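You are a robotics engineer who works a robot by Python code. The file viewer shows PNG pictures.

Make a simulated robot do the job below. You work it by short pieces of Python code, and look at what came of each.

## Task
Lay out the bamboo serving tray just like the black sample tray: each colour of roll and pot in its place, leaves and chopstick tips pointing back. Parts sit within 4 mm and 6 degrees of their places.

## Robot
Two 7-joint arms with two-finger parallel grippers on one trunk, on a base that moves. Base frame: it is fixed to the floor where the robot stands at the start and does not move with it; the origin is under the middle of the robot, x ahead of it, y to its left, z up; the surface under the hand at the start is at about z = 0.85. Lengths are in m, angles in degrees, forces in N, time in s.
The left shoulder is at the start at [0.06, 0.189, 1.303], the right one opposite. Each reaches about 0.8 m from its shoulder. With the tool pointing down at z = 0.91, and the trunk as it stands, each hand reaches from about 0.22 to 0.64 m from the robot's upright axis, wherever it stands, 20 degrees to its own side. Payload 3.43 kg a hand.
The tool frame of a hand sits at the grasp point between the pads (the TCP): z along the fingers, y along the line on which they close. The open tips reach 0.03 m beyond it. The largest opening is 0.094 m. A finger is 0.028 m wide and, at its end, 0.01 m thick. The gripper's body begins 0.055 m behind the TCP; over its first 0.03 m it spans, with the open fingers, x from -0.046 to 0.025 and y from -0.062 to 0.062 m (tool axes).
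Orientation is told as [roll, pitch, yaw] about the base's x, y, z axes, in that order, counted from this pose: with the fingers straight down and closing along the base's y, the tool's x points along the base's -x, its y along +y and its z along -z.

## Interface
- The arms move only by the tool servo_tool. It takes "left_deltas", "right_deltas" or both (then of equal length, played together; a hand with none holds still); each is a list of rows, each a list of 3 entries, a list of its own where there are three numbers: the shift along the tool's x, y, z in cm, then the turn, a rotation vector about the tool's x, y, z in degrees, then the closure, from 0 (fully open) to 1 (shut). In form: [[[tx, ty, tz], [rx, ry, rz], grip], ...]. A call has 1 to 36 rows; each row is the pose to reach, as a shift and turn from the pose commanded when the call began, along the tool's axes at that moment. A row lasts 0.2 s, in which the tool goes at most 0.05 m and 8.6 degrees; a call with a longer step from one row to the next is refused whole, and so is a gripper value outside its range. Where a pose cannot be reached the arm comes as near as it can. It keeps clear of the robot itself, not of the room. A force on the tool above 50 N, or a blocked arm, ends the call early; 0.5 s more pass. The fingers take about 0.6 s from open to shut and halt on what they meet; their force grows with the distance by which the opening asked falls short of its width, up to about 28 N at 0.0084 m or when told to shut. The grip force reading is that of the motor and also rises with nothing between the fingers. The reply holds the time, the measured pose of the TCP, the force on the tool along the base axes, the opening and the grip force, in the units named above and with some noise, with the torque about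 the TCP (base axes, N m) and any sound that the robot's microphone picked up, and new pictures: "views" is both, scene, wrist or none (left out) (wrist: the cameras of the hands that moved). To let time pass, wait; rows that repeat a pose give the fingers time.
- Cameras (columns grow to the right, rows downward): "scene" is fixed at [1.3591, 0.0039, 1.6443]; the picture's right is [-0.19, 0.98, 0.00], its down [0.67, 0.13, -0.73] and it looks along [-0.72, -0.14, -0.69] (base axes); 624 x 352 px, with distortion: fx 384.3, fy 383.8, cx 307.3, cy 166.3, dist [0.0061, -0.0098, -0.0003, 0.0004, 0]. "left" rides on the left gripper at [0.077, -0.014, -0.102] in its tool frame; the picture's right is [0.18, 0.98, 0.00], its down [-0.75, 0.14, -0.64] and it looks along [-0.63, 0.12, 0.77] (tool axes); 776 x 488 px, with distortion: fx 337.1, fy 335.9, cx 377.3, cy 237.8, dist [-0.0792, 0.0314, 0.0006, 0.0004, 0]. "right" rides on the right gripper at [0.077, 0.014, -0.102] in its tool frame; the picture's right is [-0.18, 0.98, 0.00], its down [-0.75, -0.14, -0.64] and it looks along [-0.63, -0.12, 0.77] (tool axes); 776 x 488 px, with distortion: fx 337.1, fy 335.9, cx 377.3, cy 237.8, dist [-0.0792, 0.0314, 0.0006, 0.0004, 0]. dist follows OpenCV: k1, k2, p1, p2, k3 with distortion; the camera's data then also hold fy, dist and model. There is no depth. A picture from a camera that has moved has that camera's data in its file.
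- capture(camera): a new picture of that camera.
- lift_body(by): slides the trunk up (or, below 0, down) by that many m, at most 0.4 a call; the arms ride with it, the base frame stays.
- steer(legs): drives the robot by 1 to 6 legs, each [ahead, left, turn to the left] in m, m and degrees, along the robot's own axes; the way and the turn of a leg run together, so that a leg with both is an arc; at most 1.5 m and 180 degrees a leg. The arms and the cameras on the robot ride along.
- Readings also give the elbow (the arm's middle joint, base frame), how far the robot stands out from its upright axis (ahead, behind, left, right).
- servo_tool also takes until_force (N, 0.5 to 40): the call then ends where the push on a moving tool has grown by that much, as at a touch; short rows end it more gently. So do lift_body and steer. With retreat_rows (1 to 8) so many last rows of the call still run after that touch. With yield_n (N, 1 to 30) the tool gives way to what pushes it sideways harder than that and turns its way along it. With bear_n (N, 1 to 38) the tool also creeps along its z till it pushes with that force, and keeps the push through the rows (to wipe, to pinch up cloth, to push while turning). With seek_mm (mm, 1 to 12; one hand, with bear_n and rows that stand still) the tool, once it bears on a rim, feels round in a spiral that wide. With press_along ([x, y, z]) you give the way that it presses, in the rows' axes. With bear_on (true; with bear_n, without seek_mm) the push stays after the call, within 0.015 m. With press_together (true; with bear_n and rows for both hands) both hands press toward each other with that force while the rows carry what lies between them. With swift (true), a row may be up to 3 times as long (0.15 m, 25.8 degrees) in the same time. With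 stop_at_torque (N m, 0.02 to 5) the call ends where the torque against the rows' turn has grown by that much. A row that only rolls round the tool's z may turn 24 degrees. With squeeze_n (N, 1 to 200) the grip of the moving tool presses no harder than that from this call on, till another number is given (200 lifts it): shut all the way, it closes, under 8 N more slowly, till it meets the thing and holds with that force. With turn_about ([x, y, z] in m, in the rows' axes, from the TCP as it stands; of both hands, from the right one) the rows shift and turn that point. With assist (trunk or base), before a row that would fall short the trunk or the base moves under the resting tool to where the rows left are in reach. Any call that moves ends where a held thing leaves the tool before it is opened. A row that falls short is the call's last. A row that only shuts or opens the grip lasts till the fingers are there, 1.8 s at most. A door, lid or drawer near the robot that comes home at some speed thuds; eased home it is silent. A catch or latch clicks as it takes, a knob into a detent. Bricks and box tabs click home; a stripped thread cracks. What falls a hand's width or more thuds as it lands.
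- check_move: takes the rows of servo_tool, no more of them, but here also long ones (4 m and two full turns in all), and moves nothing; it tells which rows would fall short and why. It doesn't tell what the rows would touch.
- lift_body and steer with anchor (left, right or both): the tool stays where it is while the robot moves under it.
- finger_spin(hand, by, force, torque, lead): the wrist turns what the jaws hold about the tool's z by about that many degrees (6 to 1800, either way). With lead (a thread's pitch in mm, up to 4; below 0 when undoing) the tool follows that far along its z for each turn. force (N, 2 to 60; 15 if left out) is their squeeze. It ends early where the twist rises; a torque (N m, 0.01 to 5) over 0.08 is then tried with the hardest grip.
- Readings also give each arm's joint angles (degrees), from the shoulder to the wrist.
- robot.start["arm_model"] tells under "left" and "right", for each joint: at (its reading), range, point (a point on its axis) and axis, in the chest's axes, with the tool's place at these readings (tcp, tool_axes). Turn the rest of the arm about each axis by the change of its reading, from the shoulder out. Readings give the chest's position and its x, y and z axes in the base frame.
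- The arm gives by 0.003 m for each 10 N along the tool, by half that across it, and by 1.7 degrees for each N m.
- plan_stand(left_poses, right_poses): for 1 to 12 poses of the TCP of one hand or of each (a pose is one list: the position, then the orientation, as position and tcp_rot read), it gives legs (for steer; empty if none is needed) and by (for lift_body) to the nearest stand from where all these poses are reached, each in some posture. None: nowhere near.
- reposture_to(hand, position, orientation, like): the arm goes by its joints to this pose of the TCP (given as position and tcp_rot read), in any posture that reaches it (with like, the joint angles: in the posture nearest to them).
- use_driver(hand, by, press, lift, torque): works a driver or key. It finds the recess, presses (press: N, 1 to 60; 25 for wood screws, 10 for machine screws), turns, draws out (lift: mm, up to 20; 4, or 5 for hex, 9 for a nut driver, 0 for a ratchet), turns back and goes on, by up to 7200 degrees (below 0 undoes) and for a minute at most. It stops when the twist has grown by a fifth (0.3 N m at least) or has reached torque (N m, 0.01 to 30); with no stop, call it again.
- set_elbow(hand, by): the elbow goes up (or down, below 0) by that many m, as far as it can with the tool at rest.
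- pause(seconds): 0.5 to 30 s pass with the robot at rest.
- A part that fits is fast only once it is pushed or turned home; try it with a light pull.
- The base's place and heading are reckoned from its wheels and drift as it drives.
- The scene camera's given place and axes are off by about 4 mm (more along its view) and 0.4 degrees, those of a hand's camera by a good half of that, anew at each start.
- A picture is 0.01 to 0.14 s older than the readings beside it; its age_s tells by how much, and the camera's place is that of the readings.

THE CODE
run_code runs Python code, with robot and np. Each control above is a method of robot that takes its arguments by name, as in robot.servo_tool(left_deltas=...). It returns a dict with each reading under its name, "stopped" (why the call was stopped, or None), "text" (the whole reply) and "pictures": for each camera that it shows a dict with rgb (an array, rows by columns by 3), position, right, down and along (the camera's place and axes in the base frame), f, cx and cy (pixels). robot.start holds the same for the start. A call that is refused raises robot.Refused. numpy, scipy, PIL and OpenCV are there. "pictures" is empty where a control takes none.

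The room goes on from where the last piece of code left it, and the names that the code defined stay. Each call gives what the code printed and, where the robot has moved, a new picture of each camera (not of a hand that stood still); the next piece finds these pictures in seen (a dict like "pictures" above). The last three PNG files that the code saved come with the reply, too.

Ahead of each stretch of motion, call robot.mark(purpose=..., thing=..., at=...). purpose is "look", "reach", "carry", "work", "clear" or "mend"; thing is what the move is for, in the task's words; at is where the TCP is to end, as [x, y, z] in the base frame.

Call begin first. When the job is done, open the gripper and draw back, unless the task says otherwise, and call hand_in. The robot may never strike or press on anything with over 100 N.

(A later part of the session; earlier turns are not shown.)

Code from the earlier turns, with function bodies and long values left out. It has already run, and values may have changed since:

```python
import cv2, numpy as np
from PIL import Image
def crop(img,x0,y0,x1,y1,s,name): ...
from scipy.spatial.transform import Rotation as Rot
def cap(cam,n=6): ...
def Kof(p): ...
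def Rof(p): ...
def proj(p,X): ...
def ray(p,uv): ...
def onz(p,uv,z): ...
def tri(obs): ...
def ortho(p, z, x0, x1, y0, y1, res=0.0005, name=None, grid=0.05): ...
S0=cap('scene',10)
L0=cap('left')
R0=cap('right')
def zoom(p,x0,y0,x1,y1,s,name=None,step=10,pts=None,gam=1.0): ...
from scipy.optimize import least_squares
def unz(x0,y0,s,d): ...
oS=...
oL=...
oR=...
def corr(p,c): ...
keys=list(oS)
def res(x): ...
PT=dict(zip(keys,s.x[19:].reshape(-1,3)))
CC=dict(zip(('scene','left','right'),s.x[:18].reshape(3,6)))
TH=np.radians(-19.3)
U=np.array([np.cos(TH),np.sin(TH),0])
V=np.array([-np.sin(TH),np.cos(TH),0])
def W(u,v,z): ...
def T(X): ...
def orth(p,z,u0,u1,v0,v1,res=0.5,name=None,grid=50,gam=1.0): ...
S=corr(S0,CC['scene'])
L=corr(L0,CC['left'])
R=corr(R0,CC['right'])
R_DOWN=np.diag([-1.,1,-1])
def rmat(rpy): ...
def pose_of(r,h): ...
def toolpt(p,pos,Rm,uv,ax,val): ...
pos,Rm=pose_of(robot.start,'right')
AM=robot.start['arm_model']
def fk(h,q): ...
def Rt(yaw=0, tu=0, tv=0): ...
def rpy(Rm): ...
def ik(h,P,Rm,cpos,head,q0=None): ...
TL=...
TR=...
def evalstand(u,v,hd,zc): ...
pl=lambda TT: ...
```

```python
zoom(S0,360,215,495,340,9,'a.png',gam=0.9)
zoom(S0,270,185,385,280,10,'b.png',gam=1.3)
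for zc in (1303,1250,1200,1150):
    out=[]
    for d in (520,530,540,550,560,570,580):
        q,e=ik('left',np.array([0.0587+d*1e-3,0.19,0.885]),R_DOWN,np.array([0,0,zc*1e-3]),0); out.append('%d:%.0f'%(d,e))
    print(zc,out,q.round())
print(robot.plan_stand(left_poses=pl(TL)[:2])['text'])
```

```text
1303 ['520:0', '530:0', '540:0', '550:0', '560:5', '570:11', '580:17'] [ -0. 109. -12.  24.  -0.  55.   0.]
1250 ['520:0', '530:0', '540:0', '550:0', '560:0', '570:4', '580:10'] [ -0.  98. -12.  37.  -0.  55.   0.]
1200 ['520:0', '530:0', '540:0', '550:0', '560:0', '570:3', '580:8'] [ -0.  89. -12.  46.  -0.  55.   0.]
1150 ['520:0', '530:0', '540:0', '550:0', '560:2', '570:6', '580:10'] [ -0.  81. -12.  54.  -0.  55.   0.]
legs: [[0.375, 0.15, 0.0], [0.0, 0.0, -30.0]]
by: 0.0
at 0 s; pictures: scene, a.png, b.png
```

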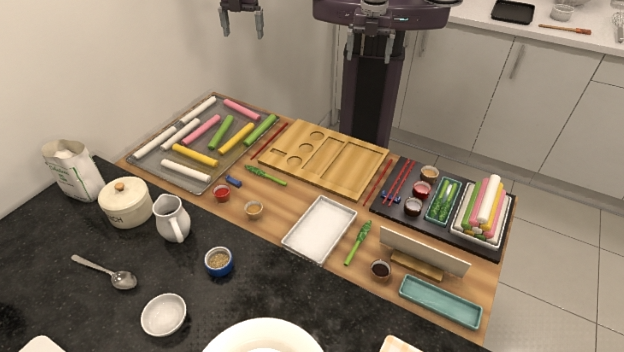

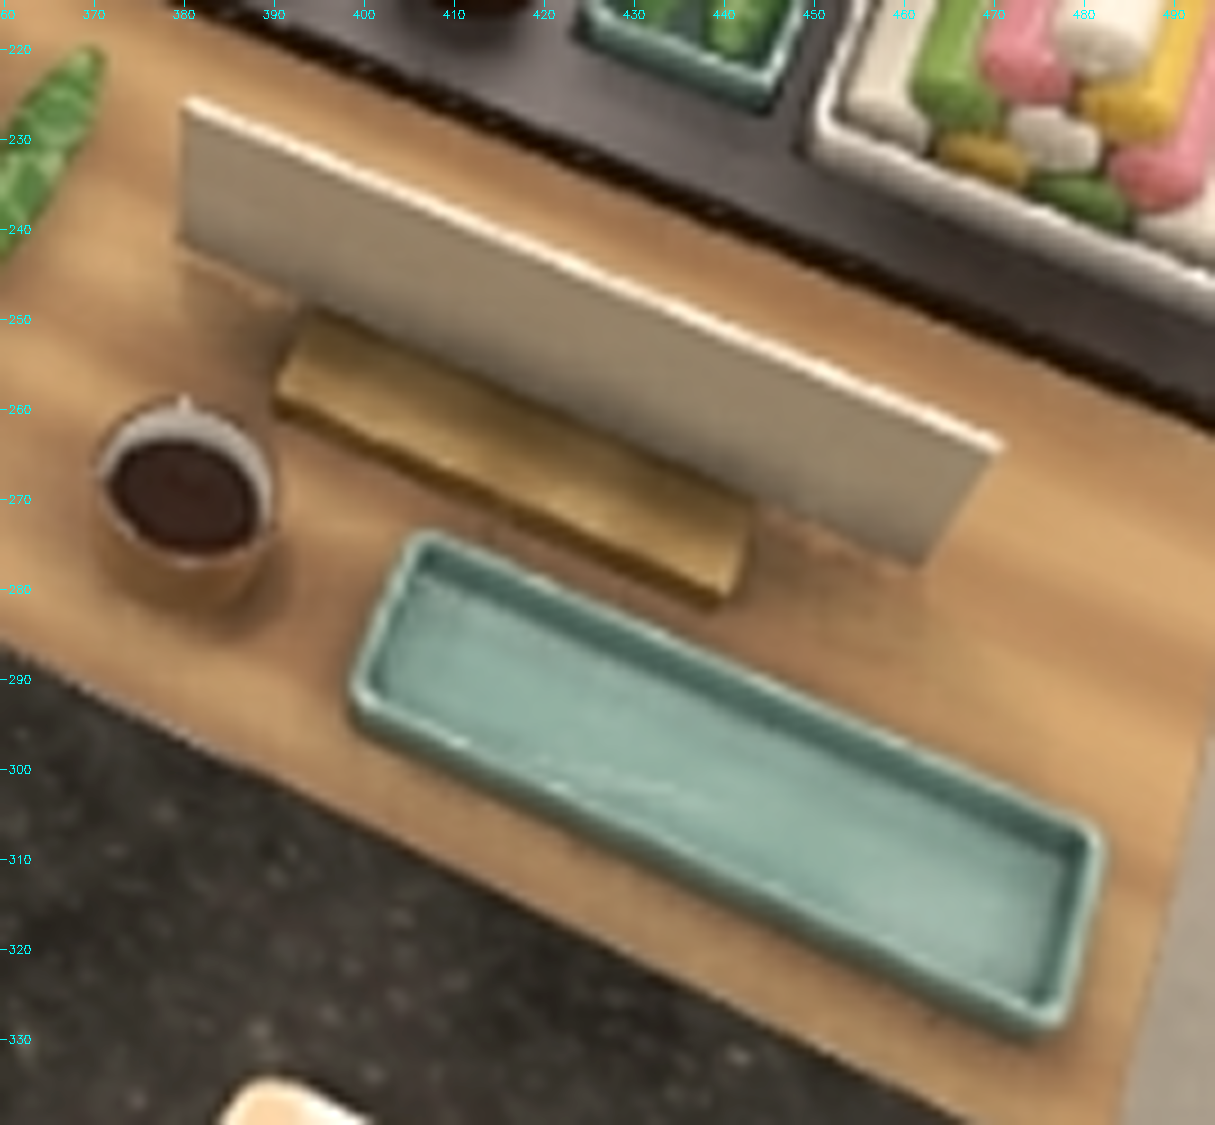

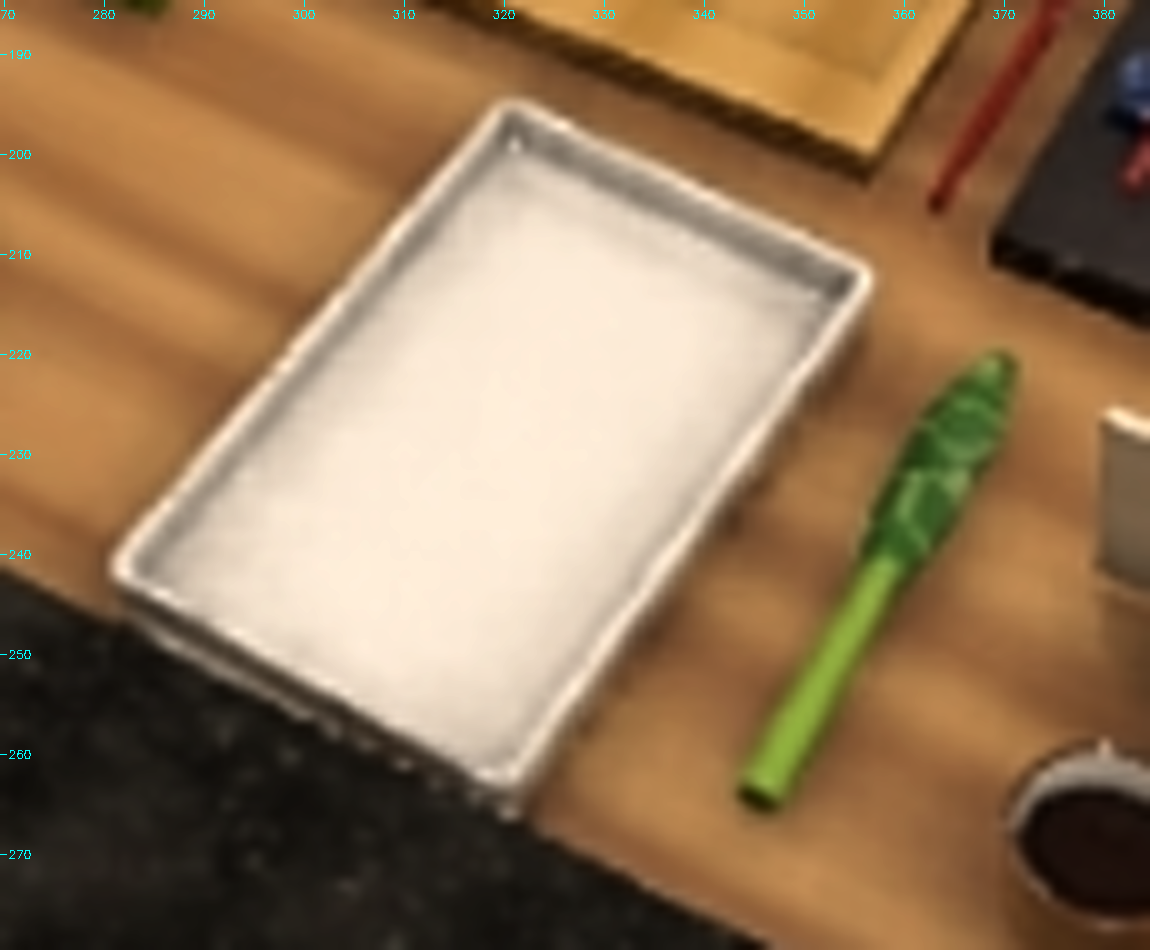

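```python
a=unz(360,215,9,dict(st=(188,102),sb=(178,237),st2=(1003,443),FR=(412,527),FL=(1108,823),BL=(1062,1030),BR=(345,695),bot=(700,880),top=(710,852),b1=(277,383),b2=(728,593)))
b=unz(430,20,4,dict(st=(1045,1250),sb=(953,1063)))
for k in b:
    X,e=tri([(S,a[k]),(R,b[k])]);print(k,T(X).round(1),e)
for z in (866,870): print(z,[T(onz(S,a[k],z*1e-3))[0,:2].round(1) for k in('FR','FL','BL','BR')])
print(T(onz(S,[a['b1'],a['b2']],0.862)).round(1))
w=unz(270,185,10,dict(FR=(507,93),FL=(880,272),BL=(511,793),BR=(105,572)))
for z in (866,870): print(z,[T(onz(S,w[k],z*1e-3))[0,:2].round(1) for k in('FR','FL','BL','BR')])
s_=unz(360,140,8,dict(FR=(326,131),BR=(76,553),BL=(1116,975),FL=(1247,445),c1t=(186,512),c2t=(232,526),c1a=(390,155),c2a=(431,172),p3=(428,514),p2=(497,378),p1=(559,254),tBR=(517,606),tBL=(686,680),wFR=(862,335),wFL=(1220,458),wBL=(1110,866),wBR=(718,708)))
l_=unz(360,150,5,dict(FR=(531,84),BR=(80,640),FL=(1305,548),c1t=(186,668),c2t=(228,683),c1a=(598,180),p3=(418,710),p2=(545,580),tBR=(472,742),tBL=(585,793),wFL=(1240,607),wFR=(990,480)))
for k in s_:
    if k in l_:
        X,e=tri([(S,s_[k]),(L,l_[k])]);print(k,T(X).round(1),e)
    else: print(k,T(onz(S,s_[k],0.8633)).round(1))
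```

```text
st [237.1 268.7 948.4] [array([-0.1,  0.1]), array([0.3, 0. ])]
sb [213.1 268.4 862.4] [array([ 0.1, -0. ]), array([-0.2,  0. ])]
866 [array([269.3, 353.6]), array([263. , 522.3]), array([318.8, 523.7]), array([321.4, 355.1])]
870 [array([271.9, 353.9]), array([265.7, 521.6]), array([321.2, 523.1]), array([323.8, 355.3])]
[[243.5 308.3 862. ]
 [245.2 428.  862. ]]
866 [array([151.2,  69.6]), array([158.4, 184.4]), array([343.9, 175.4]), array([338.8,  60.1])]
870 [array([154.4,  71.3]), array([161.6, 185.5]), array([346.1, 176.6]), array([341.1,  61.9])]
FR [-110.8  203.9  861.2] [array([-0.2,  0. ]), array([0.4, 0.1])]
BR [128.9 205.2 860.3] [array([0.1, 0. ]), array([-0.2, -0. ])]
BL [[129.2 532.5 863.3]]
FL [-110.3  532.   863.7] [array([-0.2,  0.1]), array([0.3, 0.1])]
c1t [108.2 233.5 876.5] [array([ 0.1, -0. ]), array([-0.2, -0. ])]
c2t [106.9 249.  877.2] [array([ 0.1, -0. ]), array([-0.2, -0. ])]
c1a [-100.2  231.9  870.1] [array([ 0.1, -0. ]), array([-0.2, -0. ])]
c2a [[-106.3  246.7  863.3]]
p3 [ 78.7 304.  886.5] [array([ 0.2, -0. ]), array([-0.3, -0.1])]
p2 [ 10.5 303.  887.1] [array([-0.5,  0.1]), array([0.9, 0.2])]
p1 [[-86.8 301.4 863.3]]
tBR [ 92.1 339.7 875.6] [array([ 0.1, -0. ]), array([-0.1, -0. ])]
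tBL [ 94.8 394.  875. ] [array([-0.2,  0.1]), array([0.3, 0.1])]
wFR [-82.8 404.6 875.9] [array([-0.8,  0.3]), array([1.6, 0.5])]
wFL [-86.  522.8 874.8] [array([-0.4,  0.2]), array([0.7, 0.2])]
wBL [[ 90.5 524.  863.3]]
wBR [[ 89.9 406.2 863.3]]
at 0 s; pictures: none, as the robot has not moved
```

```python
pos,Rm=pose_of(robot.start,'right')
for uv in [(157,314),(599,261),(110,398),(660,350),(122,405),(650,365),(141,303),(647,240),(658,273),(128,335)]:
    print(uv,toolpt(R0,pos,Rm,uv,0,25).round(1),toolpt(R,pos,Rm,uv,0,25).round(1))
zoom(R0,60,220,760,488,2,'a.png',20,gam=0.5)
pos,Rm=pose_of(robot.start,'left')
pts=[pos+Rm@np.array(p)*1e-3 for p in [(0,47,30),(0,-47,30),(0,57,30),(0,-57,30),(-25,50,-55),(-25,-50,-55),(-25,62,-55),(-25,-62,-55),(-25,50,-85),(-25,-50,-85),(0,50,-120),(0,-50,-120)]]
zoom(S0,320,0,430,75,12,'b.png',pts=proj(S,np.array(pts)),gam=0.7)
```

```text
(157, 314) [ 25.  -46.5 -55.8] [ 25.  -43.6 -56.9]
(599, 261) [ 25.   49.1 -56.5] [ 25.   47.7 -57.5]
(110, 398) [ 25.  -45.7 -75.4] [ 25.  -42.9 -75.6]
(660, 350) [ 25.   48.8 -75.9] [ 25.   47.5 -76. ]
(122, 405) [ 25. -42. -77.] [ 25.  -39.4 -77. ]
(650, 365) [ 25.   46.1 -78.1] [ 25.   44.9 -78.1]
(141, 303) [ 25.  -53.4 -51.7] [ 25.  -50.2 -52.9]
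(647, 240) [ 25.   60.5 -52.7] [ 25.   58.6 -53.8]
(658, 273) [ 25.   57.4 -61.3] [ 25.   55.6 -62.1]
(128, 335) [ 25. -51. -61.] [ 25.  -48.  -61.8]
at 0 s; pictures: a.png, b.png
```

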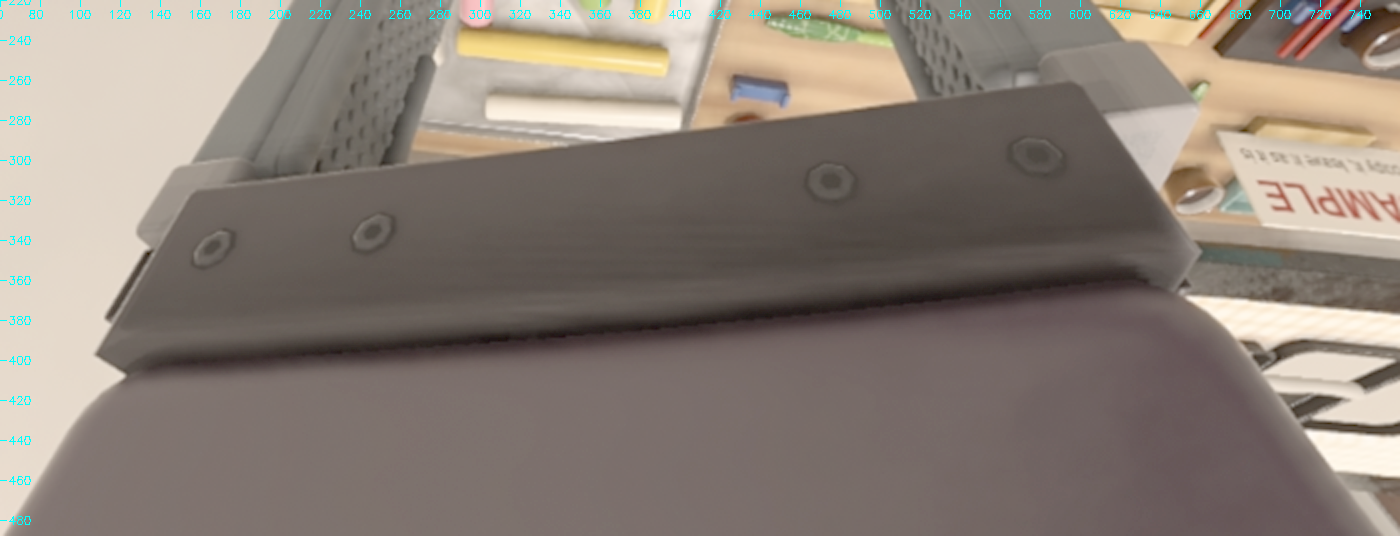

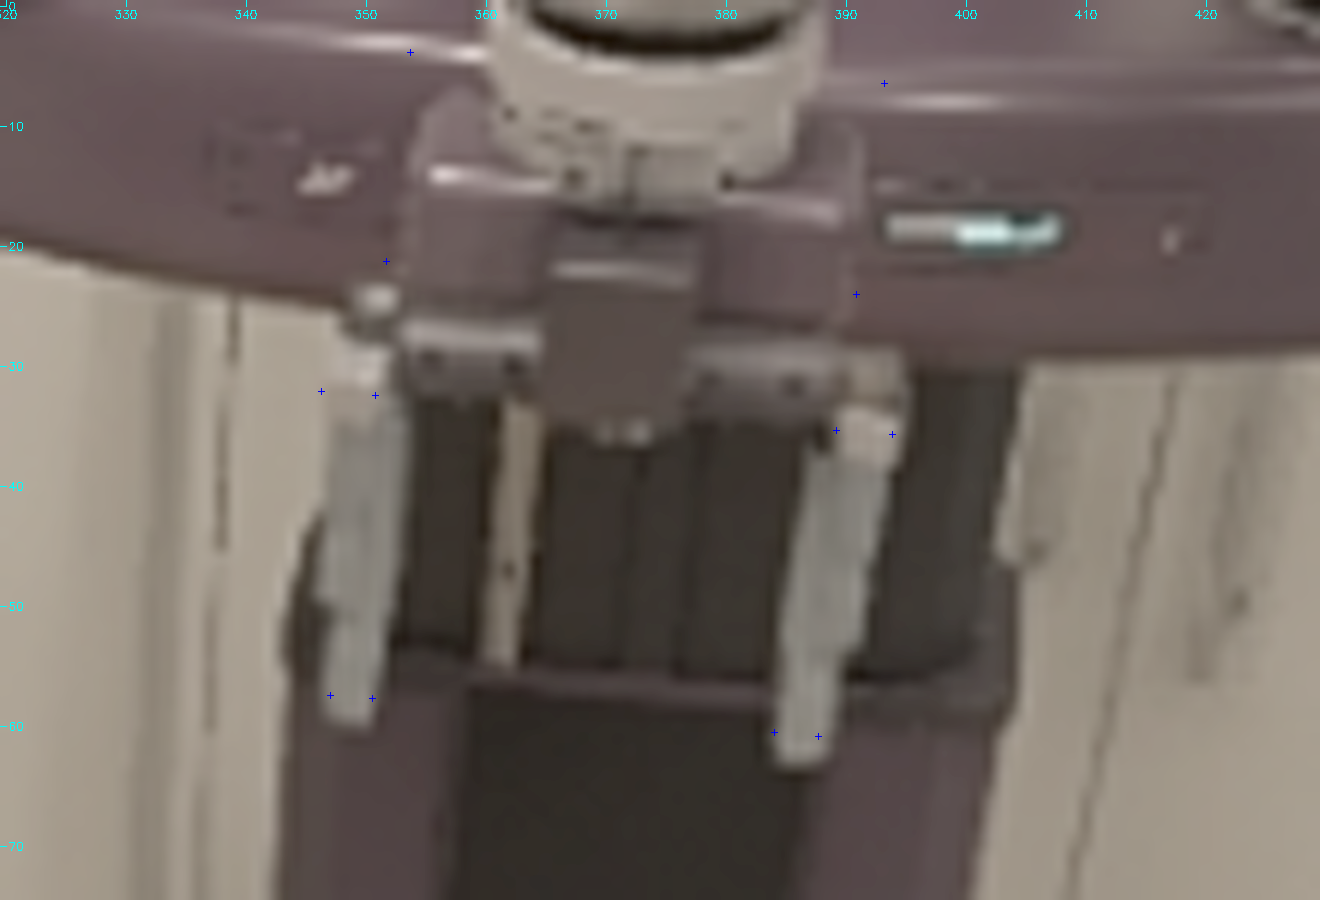

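```python
for i in range(5):
    r=robot.capture(camera='left'); p=r['pictures']['left']
    print(p['position'],p['right'],p['along'],r.get('left_position'),r.get('left_tcp_rot'))
print(r.keys()); print(r['text'])
zoom(L0,100,120,660,420,2,'a.png',20,gam=0.5)
```

```text
[ 0.2737 -0.0282  1.25  ] [-0.1836  0.983  -0.0013] [ 0.6308  0.1168 -0.7672] None None
[ 0.2737 -0.0282  1.25  ] [-0.1836  0.983  -0.0013] [ 0.6308  0.1168 -0.7672] None None
[ 0.2737 -0.0282  1.25  ] [-0.1836  0.983  -0.0013] [ 0.6308  0.1168 -0.7672] None None
[ 0.2737 -0.0282  1.25  ] [-0.1836  0.983  -0.0013] [ 0.6308  0.1168 -0.7672] None None
[ 0.2737 -0.0282  1.25  ] [-0.1836  0.983  -0.0013] [ 0.6308  0.1168 -0.7672] None None
dict_keys(['stopped', 'text', 'taken', 'pictures'])
taken
at 0 s; pictures: a.png
```

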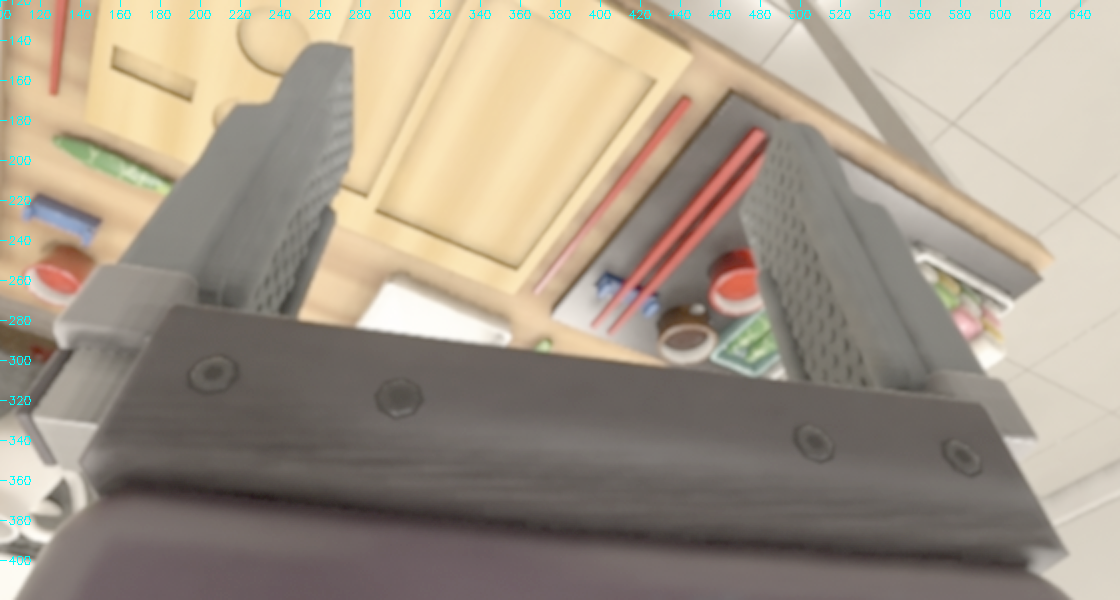

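```python
def tiles(p,cs,half=16,s=8,name='a.png',cols=5,gam=1.0,pts=None):
    ims=[]
    for i,(u,v) in enumerate(cs):
        u=int(round(u));v=int(round(v)); H,Wd=p['rgb'].shape[:2]
        pad=cv2.copyMakeBorder(p['rgb'],400,400,400,400,cv2.BORDER_CONSTANT)
        u=int(np.clip(u,-300,Wd+300));v=int(np.clip(v,-300,H+300))
        im=cv2.resize(pad[v-half+400:v+half+401,u-half+400:u+half+401],None,fx=s,fy=s,interpolation=cv2.INTER_CUBIC)
        im=np.ascontiguousarray((255*(im/255.)**gam).astype(np.uint8))
        c=int((half+.5)*s)
        for k in range(-half//5*5,half+1,5):
            x=int((half+k+.5)*s); l=9 if k==0 else 4
            for a,b in(((x,0),(x,l)),((0,x),(l,x)),((x,im.shape[0]),(x,im.shape[0]-l)),((im.shape[0],x),(im.shape[0]-l,x))): cv2.line(im,a,b,(0,255,255),1)
        if pts is not None:
            for (a,b) in np.reshape(pts,(-1,2)): cv2.circle(im,(int(round((a-u+half+.5)*s-.5)),int(round((b-v+half+.5)*s-.5))),2,(0,0,255),-1)
        cv2.putText(im,'%d,%d'%(u,v),(12,22),0,0.45,(0,255,255),1); ims.append(im)
    while len(ims)%cols: ims.append(np.zeros_like(ims[0]))
    Image.fromarray(np.vstack([np.hstack(ims[i:i+cols]) for i in range(0,len(ims),cols)])).save(name)
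gL=[(206.3,306.5),(299.5,318.6),(507,340.8),(580.8,347.5),(186,273),(589,321),(276,143),(276,195),(489,180),(470,225)]
gR=[(166.3,343.5),(246.3,336),(475.3,309.8),(577.8,297.3),(157,314),(599,261),(265,170),(286,218),(488,131),(487.6,188)]
tiles(L0,gL,name='a.png',gam=0.55,pts=gL);tiles(R0,gR,name='b.png',gam=0.55,pts=gR)
```

```text
at 0 s; pictures: a.png, b.png
```

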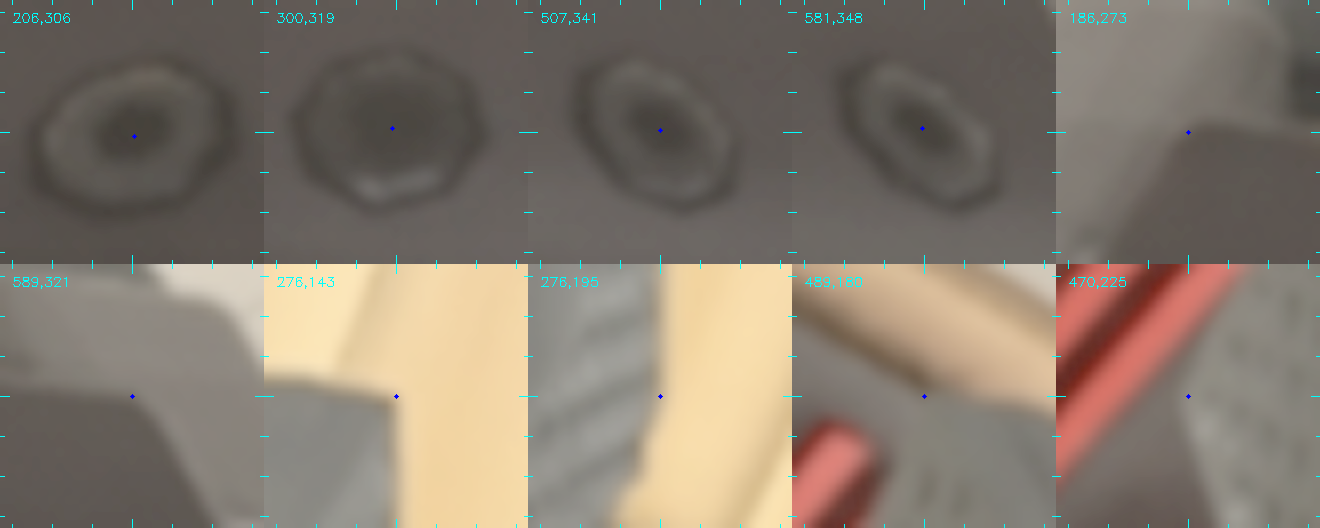

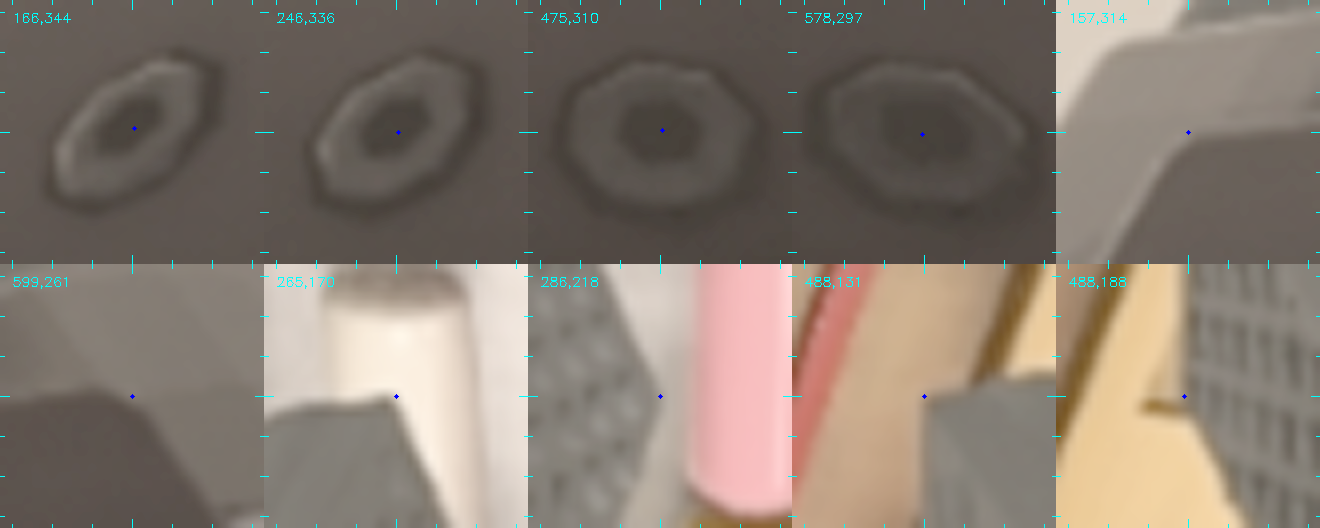

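```python
GO={'left':dict(s1m=(206.4,305.9),s2m=(299.6,318.0),s2p=(507,340.8),s1p=(581,347.6),rm=(185.8,271.7),rp=(589.5,321),nm=(276,143.3),fm=(276.2,197.5),np_=(489,179.5),fp=(469,225.5)),
    'right':dict(s1m=(165.8,342.8),s2m=(246,335.3),s2p=(475,309.8),s1p=(578,297.2),rm=(156.8,315),rp=(598.6,259.8),nm=(264.5,169.8),fm=(286,218),np_=(487.8,131.5),fp=(487.6,190))}
MS={'left':[],'right':[]}
def logmount(r):
    for h in MS:
        if h in r.get('pictures',{}) and h+'_position' in r:
            p=r['pictures'][h]; pos,Rm=pose_of(r,h); MS[h].append((Rm.T@(p['position']-pos),Rof(p)@Rm))
logmount(robot.start)
for h in MS: print(MS[h])
def mount(h):
    M=np.diag([1,-1,1.]); F=np.diag([-1,1,1.]); o='left' if h=='right' else 'right'
    ps=[a for a,b in MS[h]]+[M@a for a,b in MS[o]]; Rs=[b for a,b in MS[h]]+[F@b@M for a,b in MS[o]]
    nom=np.array([.077,-.014 if h=='left' else .014,-.102])
    u,s,vt=np.linalg.svd(np.mean(Rs,0)); return np.clip((np.sum(ps,0)+3*nom)/(len(ps)+3),nom-.0005,nom+.0005),u@vt
def toolcam(h,c=None):
    t,Rc=mount(h); p=dict(L0 if h=='left' else R0); p['position']=t; p['right'],p['down'],p['along']=Rc
    return corr(p,CC[h] if c is None else c)
OBS=[('scene',S0,0,oS),('left',L0,0,oL),('right',R0,0,oR)]
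OBS[0][3].update({'k'+k:s_[k] for k in('FR','BR','FL','c1t','c2t','c1a','p3')}); OBS[1][3].update({'k'+k:l_[k] for k in('FR','BR','FL','c1t','c2t','c1a','p3')})
ST={0:np.zeros(3)}
def standT(s):
    Rz=Rot.from_euler('z',np.radians(s[2])).as_matrix(); c=W(0,0,0); return Rz,c-Rz@c+np.array([s[0],s[1],0])*1e-3   # room -> odometry frame
def toroom(p,s):
    Rz,t=standT(s); q=dict(p); q['position']=Rz.T@(p['position']-t); q['right'],q['down'],q['along']=Rof(p)@Rz; return q
TRAYK=[k for k in keys if k[0]!='x']
def BA(verbose=True):
    global CC,PT,GP,ZT
    cnt={}
    for c,p,s,o in OBS:
        for k in o: cnt[k]=cnt.get(k,0)+1
    ks=[k for k in cnt if cnt[k]>1 or k in TRAYK]; sids=[s for s in ST if s]
    for k in ks:
        if k not in PT: PT[k]=tri([(toroom(corr(p,CC[c]),ST[s]),o[k]) for c,p,s,o in OBS if k in o])[0]
    n0=18+1+10+3*len(sids); tc={h:toolcam(h,np.zeros(6)) for h in GO}
    def unpack(x):
        cs=dict(zip(('scene','left','right'),x[:18].reshape(3,6))); st={0:np.zeros(3)}; st.update(zip(sids,x[29:n0].reshape(-1,3)))
        return cs,x[18],x[19:29],st,x[n0:].reshape(-1,3)*1e-3
    def res(x,rep=False):
        cs,zt,g,st,pts=unpack(x); r=[]
        for c,p,s,o in OBS:
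            q=toroom(corr(p,cs[c]),st[s]); idx=[i for i,k in enumerate(ks) if k in o]
            e=proj(q,pts[idx])-np.array([o[ks[i]] for i in idx]); r+=list((e/(0.3 if c=='scene' else 0.7)).ravel())
            if rep: print(c,s,'rms %.2f'%np.sqrt((e**2).mean()),[(ks[i],ee.round(1).tolist()) for i,ee in zip(idx,e) if np.abs(ee).max()>1.5])
        for c in cs: r+=list(cs[c]/(np.array([2.5,2.5,4,.25,.25,.25])*(1 if c=='scene' else .65)))
        xs,zs,y1,y2,xr,yr,zr,xf,yf,zf=g
        G=dict(s1m=(xs,-y1,zs),s2m=(xs,-y2,zs),s2p=(xs,y2,zs),s1p=(xs,y1,zs),rm=(xr,-yr,zr),rp=(xr,yr,zr),nm=(xf,-yf,zf),fm=(-xf,-yf,zf),np_=(xf,yf,zf),fp=(-xf,yf,zf))
        for h in GO:
            e=proj(corr(tc[h],cs[h]),np.array([G[k] for k in GO[h]])*1e-3)-np.array(list(GO[h].values()))
            r+=list((e/np.array([.5]*4+[.8]*2+[1.2]*4)[:,None]).ravel())
            if rep: print(h,'gripper',e.round(1).tolist())
        r+=[(xr-25)/1.,(xs-xr)/1.,(zr+55)/1.5,(xf-14)/1,(yf-47)/1.,(zf-30)/2.]
        r+=[(pts[i,2]*1e3-zt)/0.2 for i,k in enumerate(ks) if k in TRAYK]
        for s in sids: r+=list(st[s]/np.array([20,20,3]))
        return np.array(r)
    x0=np.r_[CC['scene'],CC['left'],CC['right'],863,25,-63,40,20,25,47.5,-56,14,47,30,np.ravel([ST[s] for s in sids]),np.array([PT[k] for k in ks]).ravel()*1e3]
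    s=least_squares(res,x0,loss='soft_l1',f_scale=2); CC,ZT,GP,st,pts=unpack(s.x); ST.update(st); PT.update(zip(ks,pts))
    if verbose:
        res(s.x,True); sd=np.sqrt(np.diag(np.linalg.inv(s.jac.T@s.jac)))
        for i,c in enumerate(CC): print(c,CC[c].round(2),'+-',sd[6*i:6*i+6].round(2))
        print('ztray %.1f +- %.1f'%(ZT,sd[18]),'grip',GP.round(1),{k:v.round(2) for k,v in ST.items()})
BA()
for k in PT: print(k,T(PT[k]).round(1),end='; ')
```

```text
[(array([ 0.0769    , -0.01412073, -0.1027248 ]), array([[ 0.1836146 ,  0.98299364,  0.00303008],
       [-0.75395582,  0.14280888, -0.64121467],
       [-0.63074266,  0.11545183,  0.76735557]]))]
[(array([ 0.07637423,  0.01501202, -0.10237396]), array([[-1.85043230e-01,  9.82730355e-01, -2.31037761e-04],
       [-7.54164694e-01, -1.42156179e-01, -6.41114058e-01],
       [-6.30075089e-01, -1.18459575e-01,  7.67445576e-01]]))]
scene 0 rms 0.10 []
left 0 rms 0.21 []
right 0 rms 0.30 []
left gripper [[0.1, 0.3], [-0.0, -0.1], [-0.0, -0.3], [-0.2, 0.1], [-0.2, -0.2], [0.6, 0.2], [0.2, 0.0], [-0.1, -0.4], [0.6, 0.2], [-0.4, 1.0]]
right gripper [[-0.0, 0.3], [-0.0, -0.1], [-0.0, 0.2], [0.2, -0.3], [-0.1, -0.2], [-0.8, 0.1], [0.8, 0.1], [1.0, 1.2], [0.5, -0.1], [-0.3, -1.6]]
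scene [ 1.68  1.61 -0.58  0.2  -0.02 -0.25] +- [2.06 2.3  2.83 0.12 0.1  0.11]
left [-1.47 -1.59 -3.46 -0.12  0.05 -0.03] +- [0.28 0.72 1.53 0.12 0.1  0.06]
right [-0.53  1.    2.73  0.13 -0.    0.07] +- [0.22 0.7  1.45 0.11 0.07 0.06]
ztray 862.2 +- 1.8 grip [ 25.2 -64.4  38.9  21.4  24.   46.8 -55.6  13.8  47.9  30.2] {0: array([0., 0., 0.])}
FR [-118.9 -165.7  862.2]; FL [-119.1  163.9  862.2]; BL [120.  163.5 862.2]; BR [ 119.7 -164.1  862.2]; bFL [-94.6 154.4 862.2]; bFR [-94.4  36.5 862.2]; bBR [ 94.5  36.3 862.2]; bBL [ 94.5 154.4 862.2]; sFL [-85.2  27.2 862.2]; sFR [-85.7 -30.6 862.2]; sBR [ 86.8 -30.4 862.2]; sBL [ 85.7  26.7 862.2]; rFR [  51.9 -154.8  862.2]; rFL [  51.8 -102.5  862.2]; rBR [  69.8 -154.8  862.2]; rBL [  68.9 -101.9  862.2]; c1 [-70.1 -65.1 862.2]; c2 [-4.000e-01 -6.510e+01  8.622e+02]; c3 [ 70.1 -64.8 862.2]; xRa [ -89.7 -192.5  853.2]; xRt [ 118.8 -191.5  850.6]; xLa [-89.5 182.8 853.6]; xLt [119.2 184.1 851. ]; kFR [-110.6  203.3  860.1]; kBR [129.2 204.8 859.3]; kFL [-110.2  531.9  862.8]; kc1t [108.5 233.1 875.5]; kc2t [107.3 248.5 876.2]; kc1a [-100.   231.4  869. ]; kp3 [ 79.  303.5 885.5];
at 0 s; pictures: none, as the robot has not moved
```

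```python
PT0={k:v.copy() for k,v in PT.items()}
CUR={'left':L0,'right':R0}; LAST=dict(robot.start); SID=0; GRIP={'left':0.,'right':0.}
def base(): 
    x,y,hd=LAST['robot x, y, heading']; return np.array([x,y]),np.radians(hd)
def room2odo(P,Rm=None):
    Rz,t=standT(ST[SID]); P=Rz@np.asarray(P)+t; return P if Rm is None else (P,Rz@Rm)
def odo2room(P,Rm=None):
    Rz,t=standT(ST[SID]); P=Rz.T@(np.asarray(P)-t); return P if Rm is None else (P,Rz.T@Rm)
def leg_to(u,v,hd):
    xy,h0=base(); tgt=room2odo(W(u,v,0))[:2]; th=TH+np.radians(hd+ST[SID][2])-h0
    d=np.array([[np.cos(h0),np.sin(h0)],[-np.sin(h0),np.cos(h0)]])@(tgt-xy)
    M=np.array([[np.sin(th),-(1-np.cos(th))],[1-np.cos(th),np.sin(th)]])/th if abs(th)>1e-4 else np.eye(2)
    d=np.linalg.solve(M,d); return [float(d[0]),float(d[1]),float(np.degrees(th))]
leg=leg_to(-315,125,-10); print(leg,W(-315,125,0))
robot.mark(purpose='reach',thing='teal dish',at=[float(x) for x in W(293,438,885)])
r=robot.steer(legs=[leg]); LAST=r; print(r['text'])
```

```text
[0.19970254157167225, 0.17080035128466098, -29.200000000000003] [0.23275657 0.1131981  0.        ]
t: 2.5
left_position: [0.5341, -0.0703, 1.1475]
left_tcp_rot: [0.0, 0.2, -29.6]
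left_ft_force: [0.3, -0.1, -0.1]
left_wrist_torque: [-0.05, -0.02, -0.02]
left_gripper_width: 0.0939
left_finger_force: 0.0
left_joint angles: [-34.9, 18.5, 18.6, 109.2, 0.0, 33.6, 34.8]
left_elbow: [0.4584, 0.0926, 1.5588]
right_position: [0.3064, -0.3751, 1.165]
right_tcp_rot: [0.2, 0.1, -29.7]
right_ft_force: [-0.4, -0.6, 0.3]
right_wrist_torque: [-0.02, 0.0, 0.03]
right_gripper_width: 0.0938
right_finger_force: 0.0
right_joint angles: [39.6, 12.6, 16.1, 118.5, 0.0, 32.8, -39.6]
right_elbow: [0.2448, -0.2089, 1.578]
trunk travel left (down, up): [-0.875, 0.115]
robot x, y, heading: [0.2389, 0.1133, -29.8]
stands out: [0.406, 0.26, 0.279, 0.454]
chest position: [0.2356, 0.1141, 1.3025]
chest axes: [[0.8687, -0.4954, -0.0013], [0.4954, 0.8687, 0.0009], [0.0007, -0.0014, 1.0]]
at 2 s; pictures: scene, right, left
```

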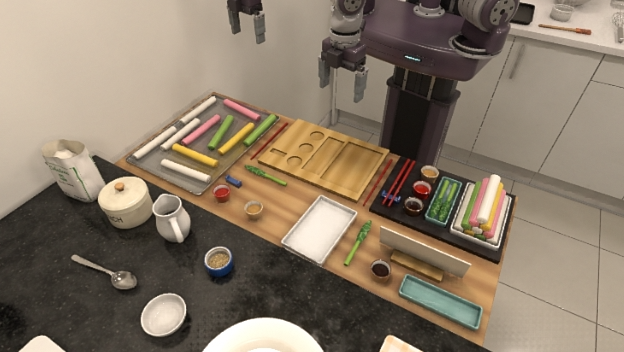

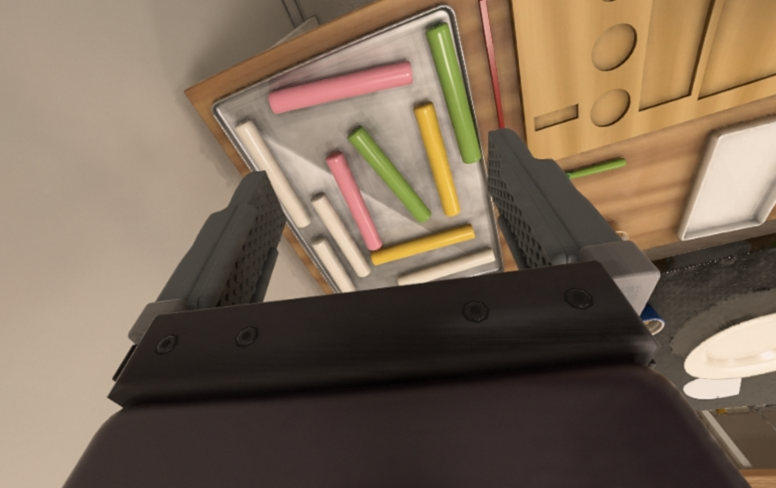

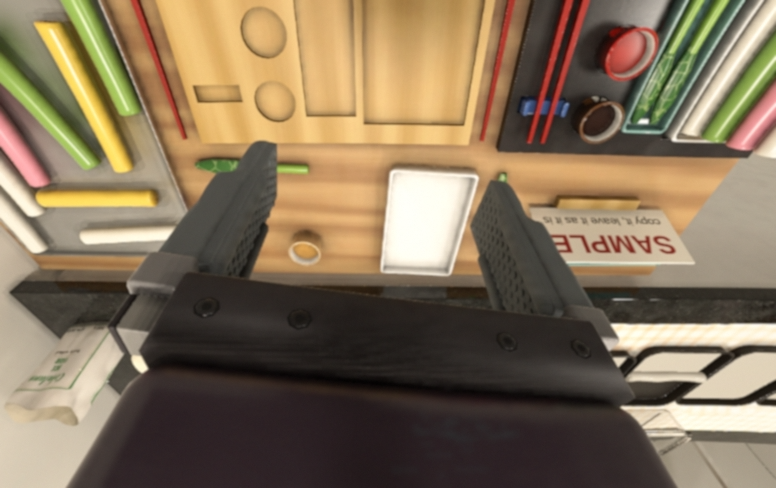

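```python
L1=cap('left');R1=cap('right');S1=cap('scene',8)
logmount(dict(LAST,pictures={'left':L1,'right':R1}))
SID=1; ST[1]=np.zeros(3)
def rc(p,c,s=None): return toroom(corr(p,CC[c]),ST[SID if s is None else s])
def ptiles(p,c,ks,name,half=14,s=8,gam=1.0,cols=6):
    q=rc(p,c); uv=proj(q,np.array([PT[k] for k in ks])); tiles(p,uv,half,s,name,cols,gam,pts=uv); return dict(zip(ks,uv))
kL=['BL','BR','bBR','bBL','sBR','sBL','rFR','rFL','rBR','rBL','xRt','xLt','kBR','kc1t','kc2t','c2','c3','kp3']
uL=ptiles(L1,'left',kL,'a.png',half=14)
kR=['bBR','sBR','sBL','rFR','rFL','rBR','rBL','c2','c3']
uR=ptiles(R1,'right',kR,'b.png',half=14)
zoom(L1,480,0,776,190,5,'c.png',gam=0.8)
print({k:v.round(1).tolist() for k,v in uL.items()});print({k:v.round(1).tolist() for k,v in uR.items()})
```

```text
{'BL': [470.8, 142.9], 'BR': [206.4, 143.2], 'bBR': [367.0, 121.8], 'bBL': [466.8, 122.6], 'sBR': [309.7, 115.6], 'sBL': [358.6, 114.5], 'rFR': [196.4, 86.8], 'rFL': [242.0, 85.7], 'rBR': [201.3, 102.8], 'rBL': [246.0, 101.1], 'xRt': [189.0, 139.1], 'xLt': [485.2, 138.8], 'kBR': [501.4, 149.3], 'kc1t': [532.5, 139.5], 'kc2t': [545.7, 139.0], 'c2': [266.2, 32.5], 'c3': [278.2, 101.6], 'kp3': [603.8, 119.8]}
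{'bBR': [702.1, 97.5], 'sBR': [642.2, 110.9], 'sBL': [694.6, 93.3], 'rFR': [537.5, 118.3], 'rFL': [581.4, 103.8], 'rBR': [538.7, 131.3], 'rBL': [582.0, 116.8], 'c2': [616.7, 47.0], 'c3': [613.5, 107.6]}
at 2 s; pictures: a.png, b.png, c.png
```

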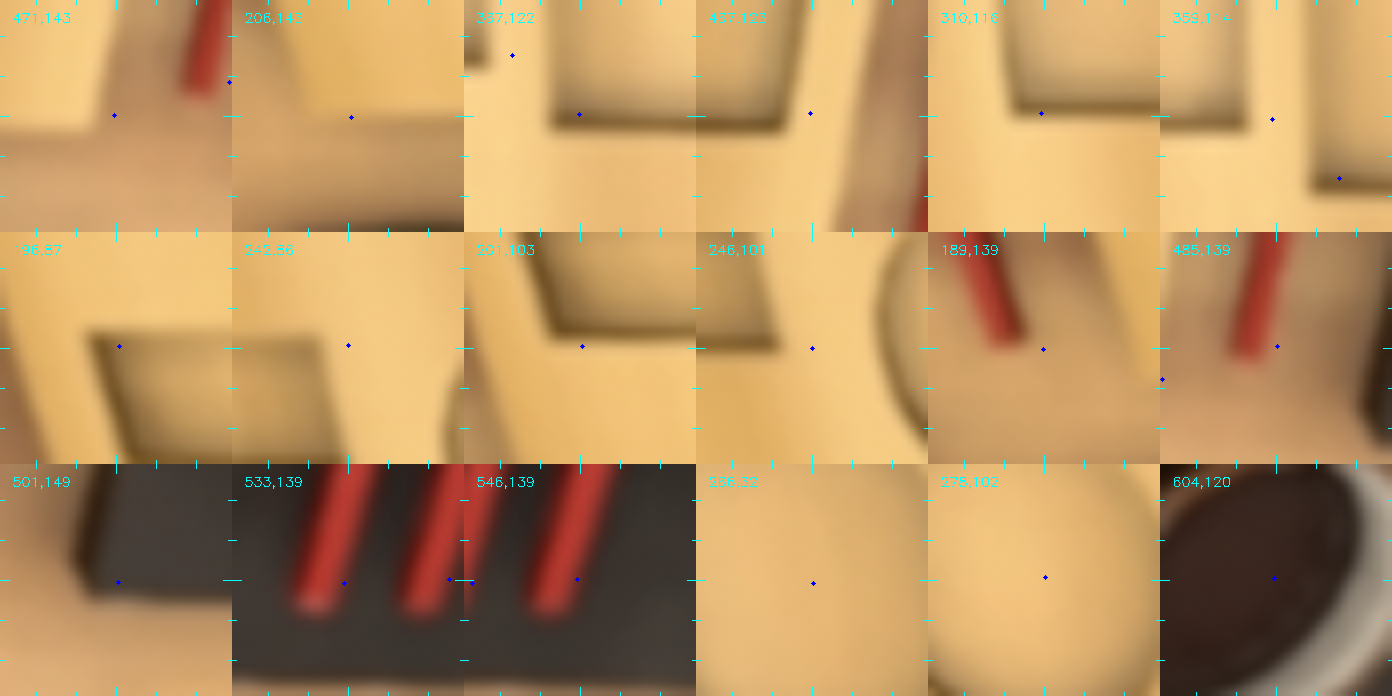

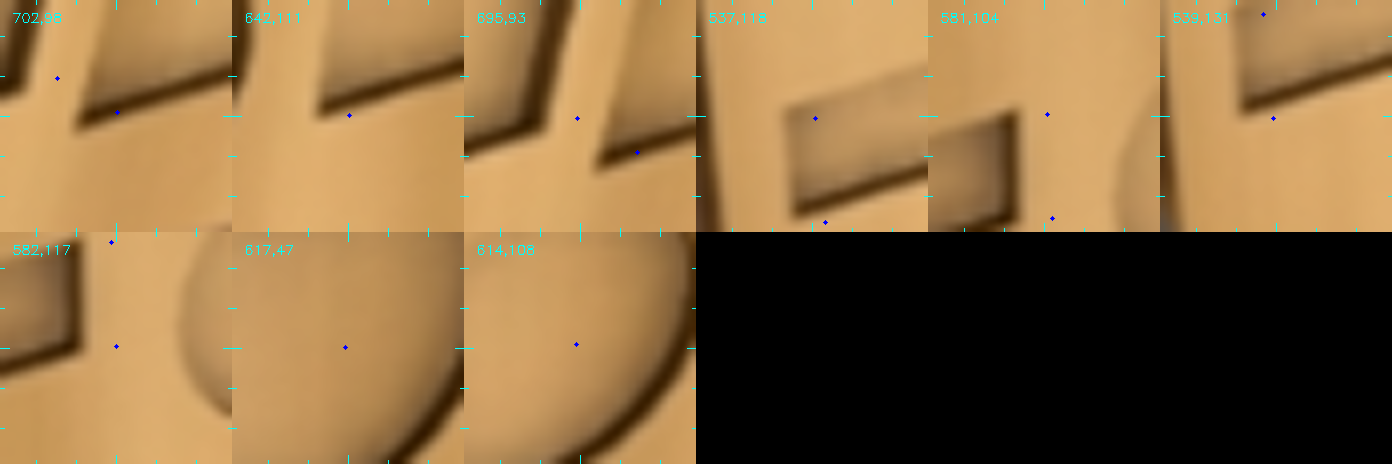

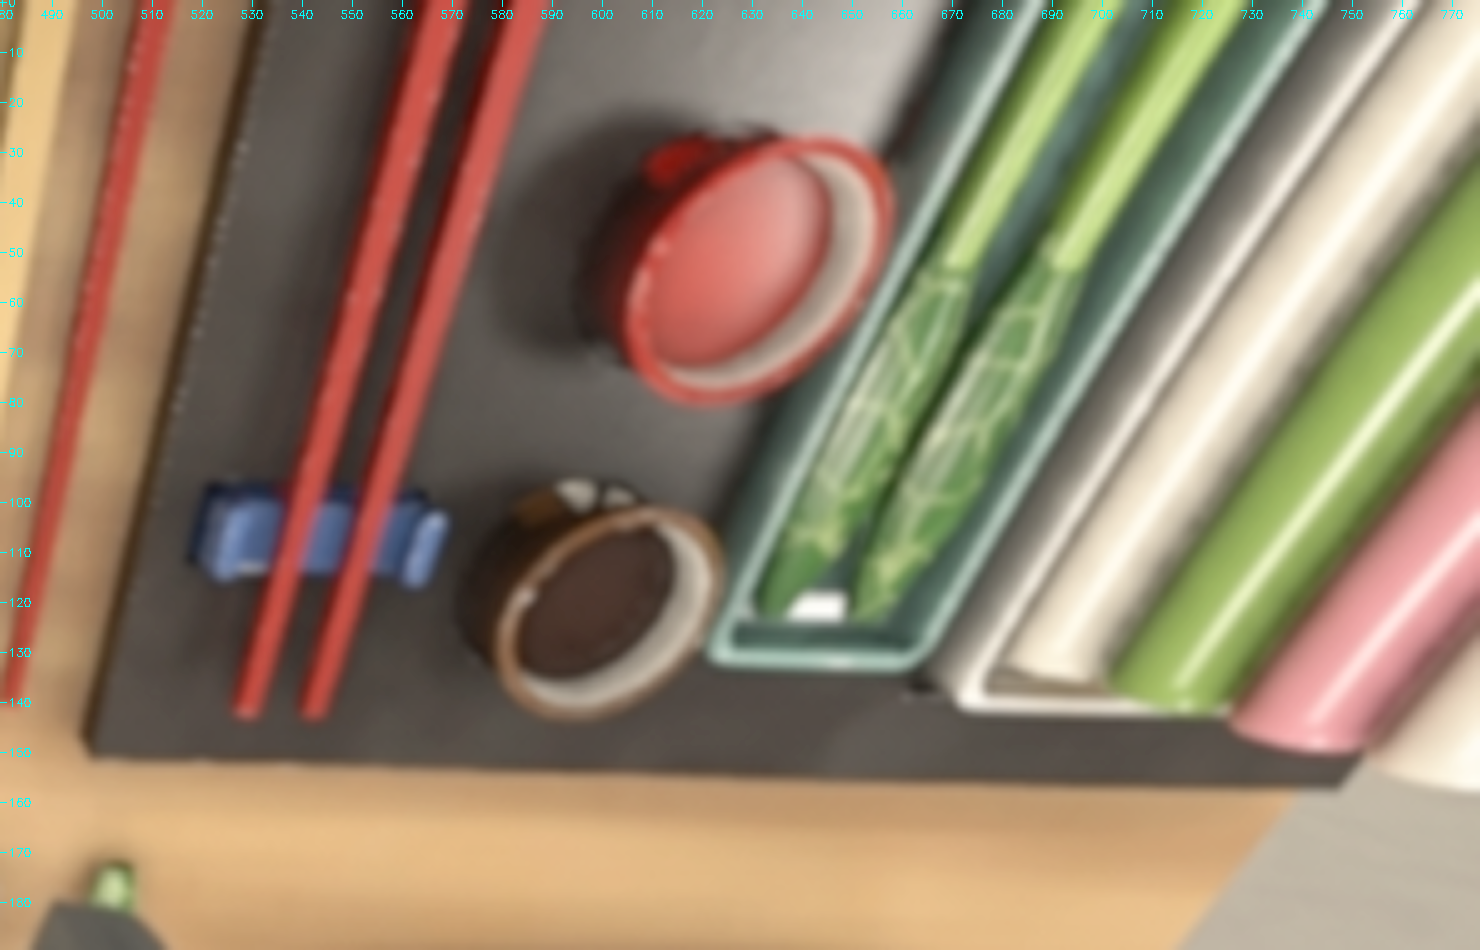

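```python
def untile(uvs,picks,half=14,s=8,cols=6):
    out={};n=(2*half+1)*s; ks=list(uvs)
    for k,(c,r) in picks.items():
        i=ks.index(k); u,v=np.round(uvs[k]); out[k]=(u-half+(c-(i%cols)*n+.5)/s-.5,v-half+(r-(i//cols)*n+.5)/s-.5)
    return out
o1=untile(uL,dict(BL=(93,132),bBR=(550,131),bBL=(786,134),sBR=(1012,116),sBL=(1249,133),rFR=(85,331),rFL=(321,337),rBR=(550,340),rBL=(782,352),xRt=(1008,343),xLt=(1246,356),kBR=(95,601),kc1t=(315,609),kc2t=(549,614)))
o1.update(unz(480,0,5,dict(kBL=(1340,789),kp3=(609,613)))); oS['kBL']=s_['BL']
o2=untile(uR,dict(bBR=(75,132),sBR=(316,120),sBL=(545,131),rFR=(782,108),rFL=(1020,107),rBR=(1239,116),rBL=(83,351)))
OBS+= [('left',L1,1,o1),('right',R1,1,o2)]
BA()
np.set_printoptions(suppress=True,linewidth=160)
for k in PT: print(k,T(PT[k]).round(1),end='; ')
orth(rc(L1,'left'),868,-130,150,190,550,0.3,'a.png',grid=20)
orth(rc(S1,'scene',0),868,-130,150,190,550,0.3,'b.png',grid=20)
orth(rc(L1,'left'),867,100,380,-220,260,0.4,'c.png',grid=20)
```

```text
scene 0 rms 0.15 []
left 0 rms 0.30 []
right 0 rms 0.34 []
left 1 rms 0.38 []
right 1 rms 0.42 []
left gripper [[0.1, 0.3], [-0.1, -0.1], [-0.1, -0.3], [-0.2, 0.0], [-0.2, -0.1], [0.7, 0.2], [0.3, 0.1], [0.1, -0.4], [0.8, 0.2], [-0.2, 0.9]]
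right gripper [[-0.0, 0.3], [-0.1, -0.1], [-0.1, 0.1], [0.2, -0.3], [-0.0, -0.2], [-0.7, 0.0], [0.8, 0.1], [1.1, 1.2], [0.7, -0.2], [-0.2, -1.7]]
scene [ 1.85  0.89 -2.12  0.22  0.02 -0.28] +- [2.07 2.19 2.8  0.12 0.1  0.11]
left [-1.22 -2.04 -3.38  0.    0.17  0.02] +- [0.28 0.71 1.5  0.11 0.1  0.06]
right [-0.61  0.56  2.83  0.25 -0.02 -0.02] +- [0.21 0.7  1.42 0.1  0.07 0.06]
ztray 863.0 +- 1.7 grip [ 25.4 -64.4  38.8  21.3  24.2  46.7 -55.5  13.8  47.7  29.9] {0: array([0., 0., 0.]), 1: array([-0.91, -3.26, -0.56])}
FR [-118.3 -165.8  863. ]; FL [-118.5  163.4  862.9]; BL [121.  163.6 863. ]; BR [ 120.2 -164.5  862.9]; bFL [-93.8 154.  863. ]; bFR [-93.7  36.2 863. ]; bBR [ 96.   35.6 863. ]; bBL [ 95.7 154.4 863. ]; sFL [-84.6  26.9 863. ]; sFR [-85.  -30.8 863. ]; sBR [ 87.3 -31.1 862.9]; sBL [ 86.8  26.6 863. ]; rFR [  51.6 -155.5  862.9]; rFL [  51.7 -102.7  862.9]; rBR [  70.2 -155.4  863. ]; rBL [  69.9 -102.6  863. ]; c1 [-69.5 -65.3 863. ]; c2 [  0.2 -65.4 863. ]; c3 [ 70.7 -65.2 863. ]; xRa [ -89.1 -192.6  854.1]; xRt [ 119.3 -192.1  851.8]; xLa [-88.9 182.4 854.1]; xLt [119.7 183.6 851.7]; kFR [-109.9  202.9  860.6]; kBR [130.2 204.7 860.3]; kFL [-109.4  531.6  863.1]; kc1t [109.8 232.8 876.6]; kc2t [109.1 248.4 877.8]; kc1a [-99.3 231.  869.5]; kp3 [ 79.2 303.7 886.2]; kBL [128.7 533.3 862.7];
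at 2 s; pictures: a.png, b.png, c.png
```

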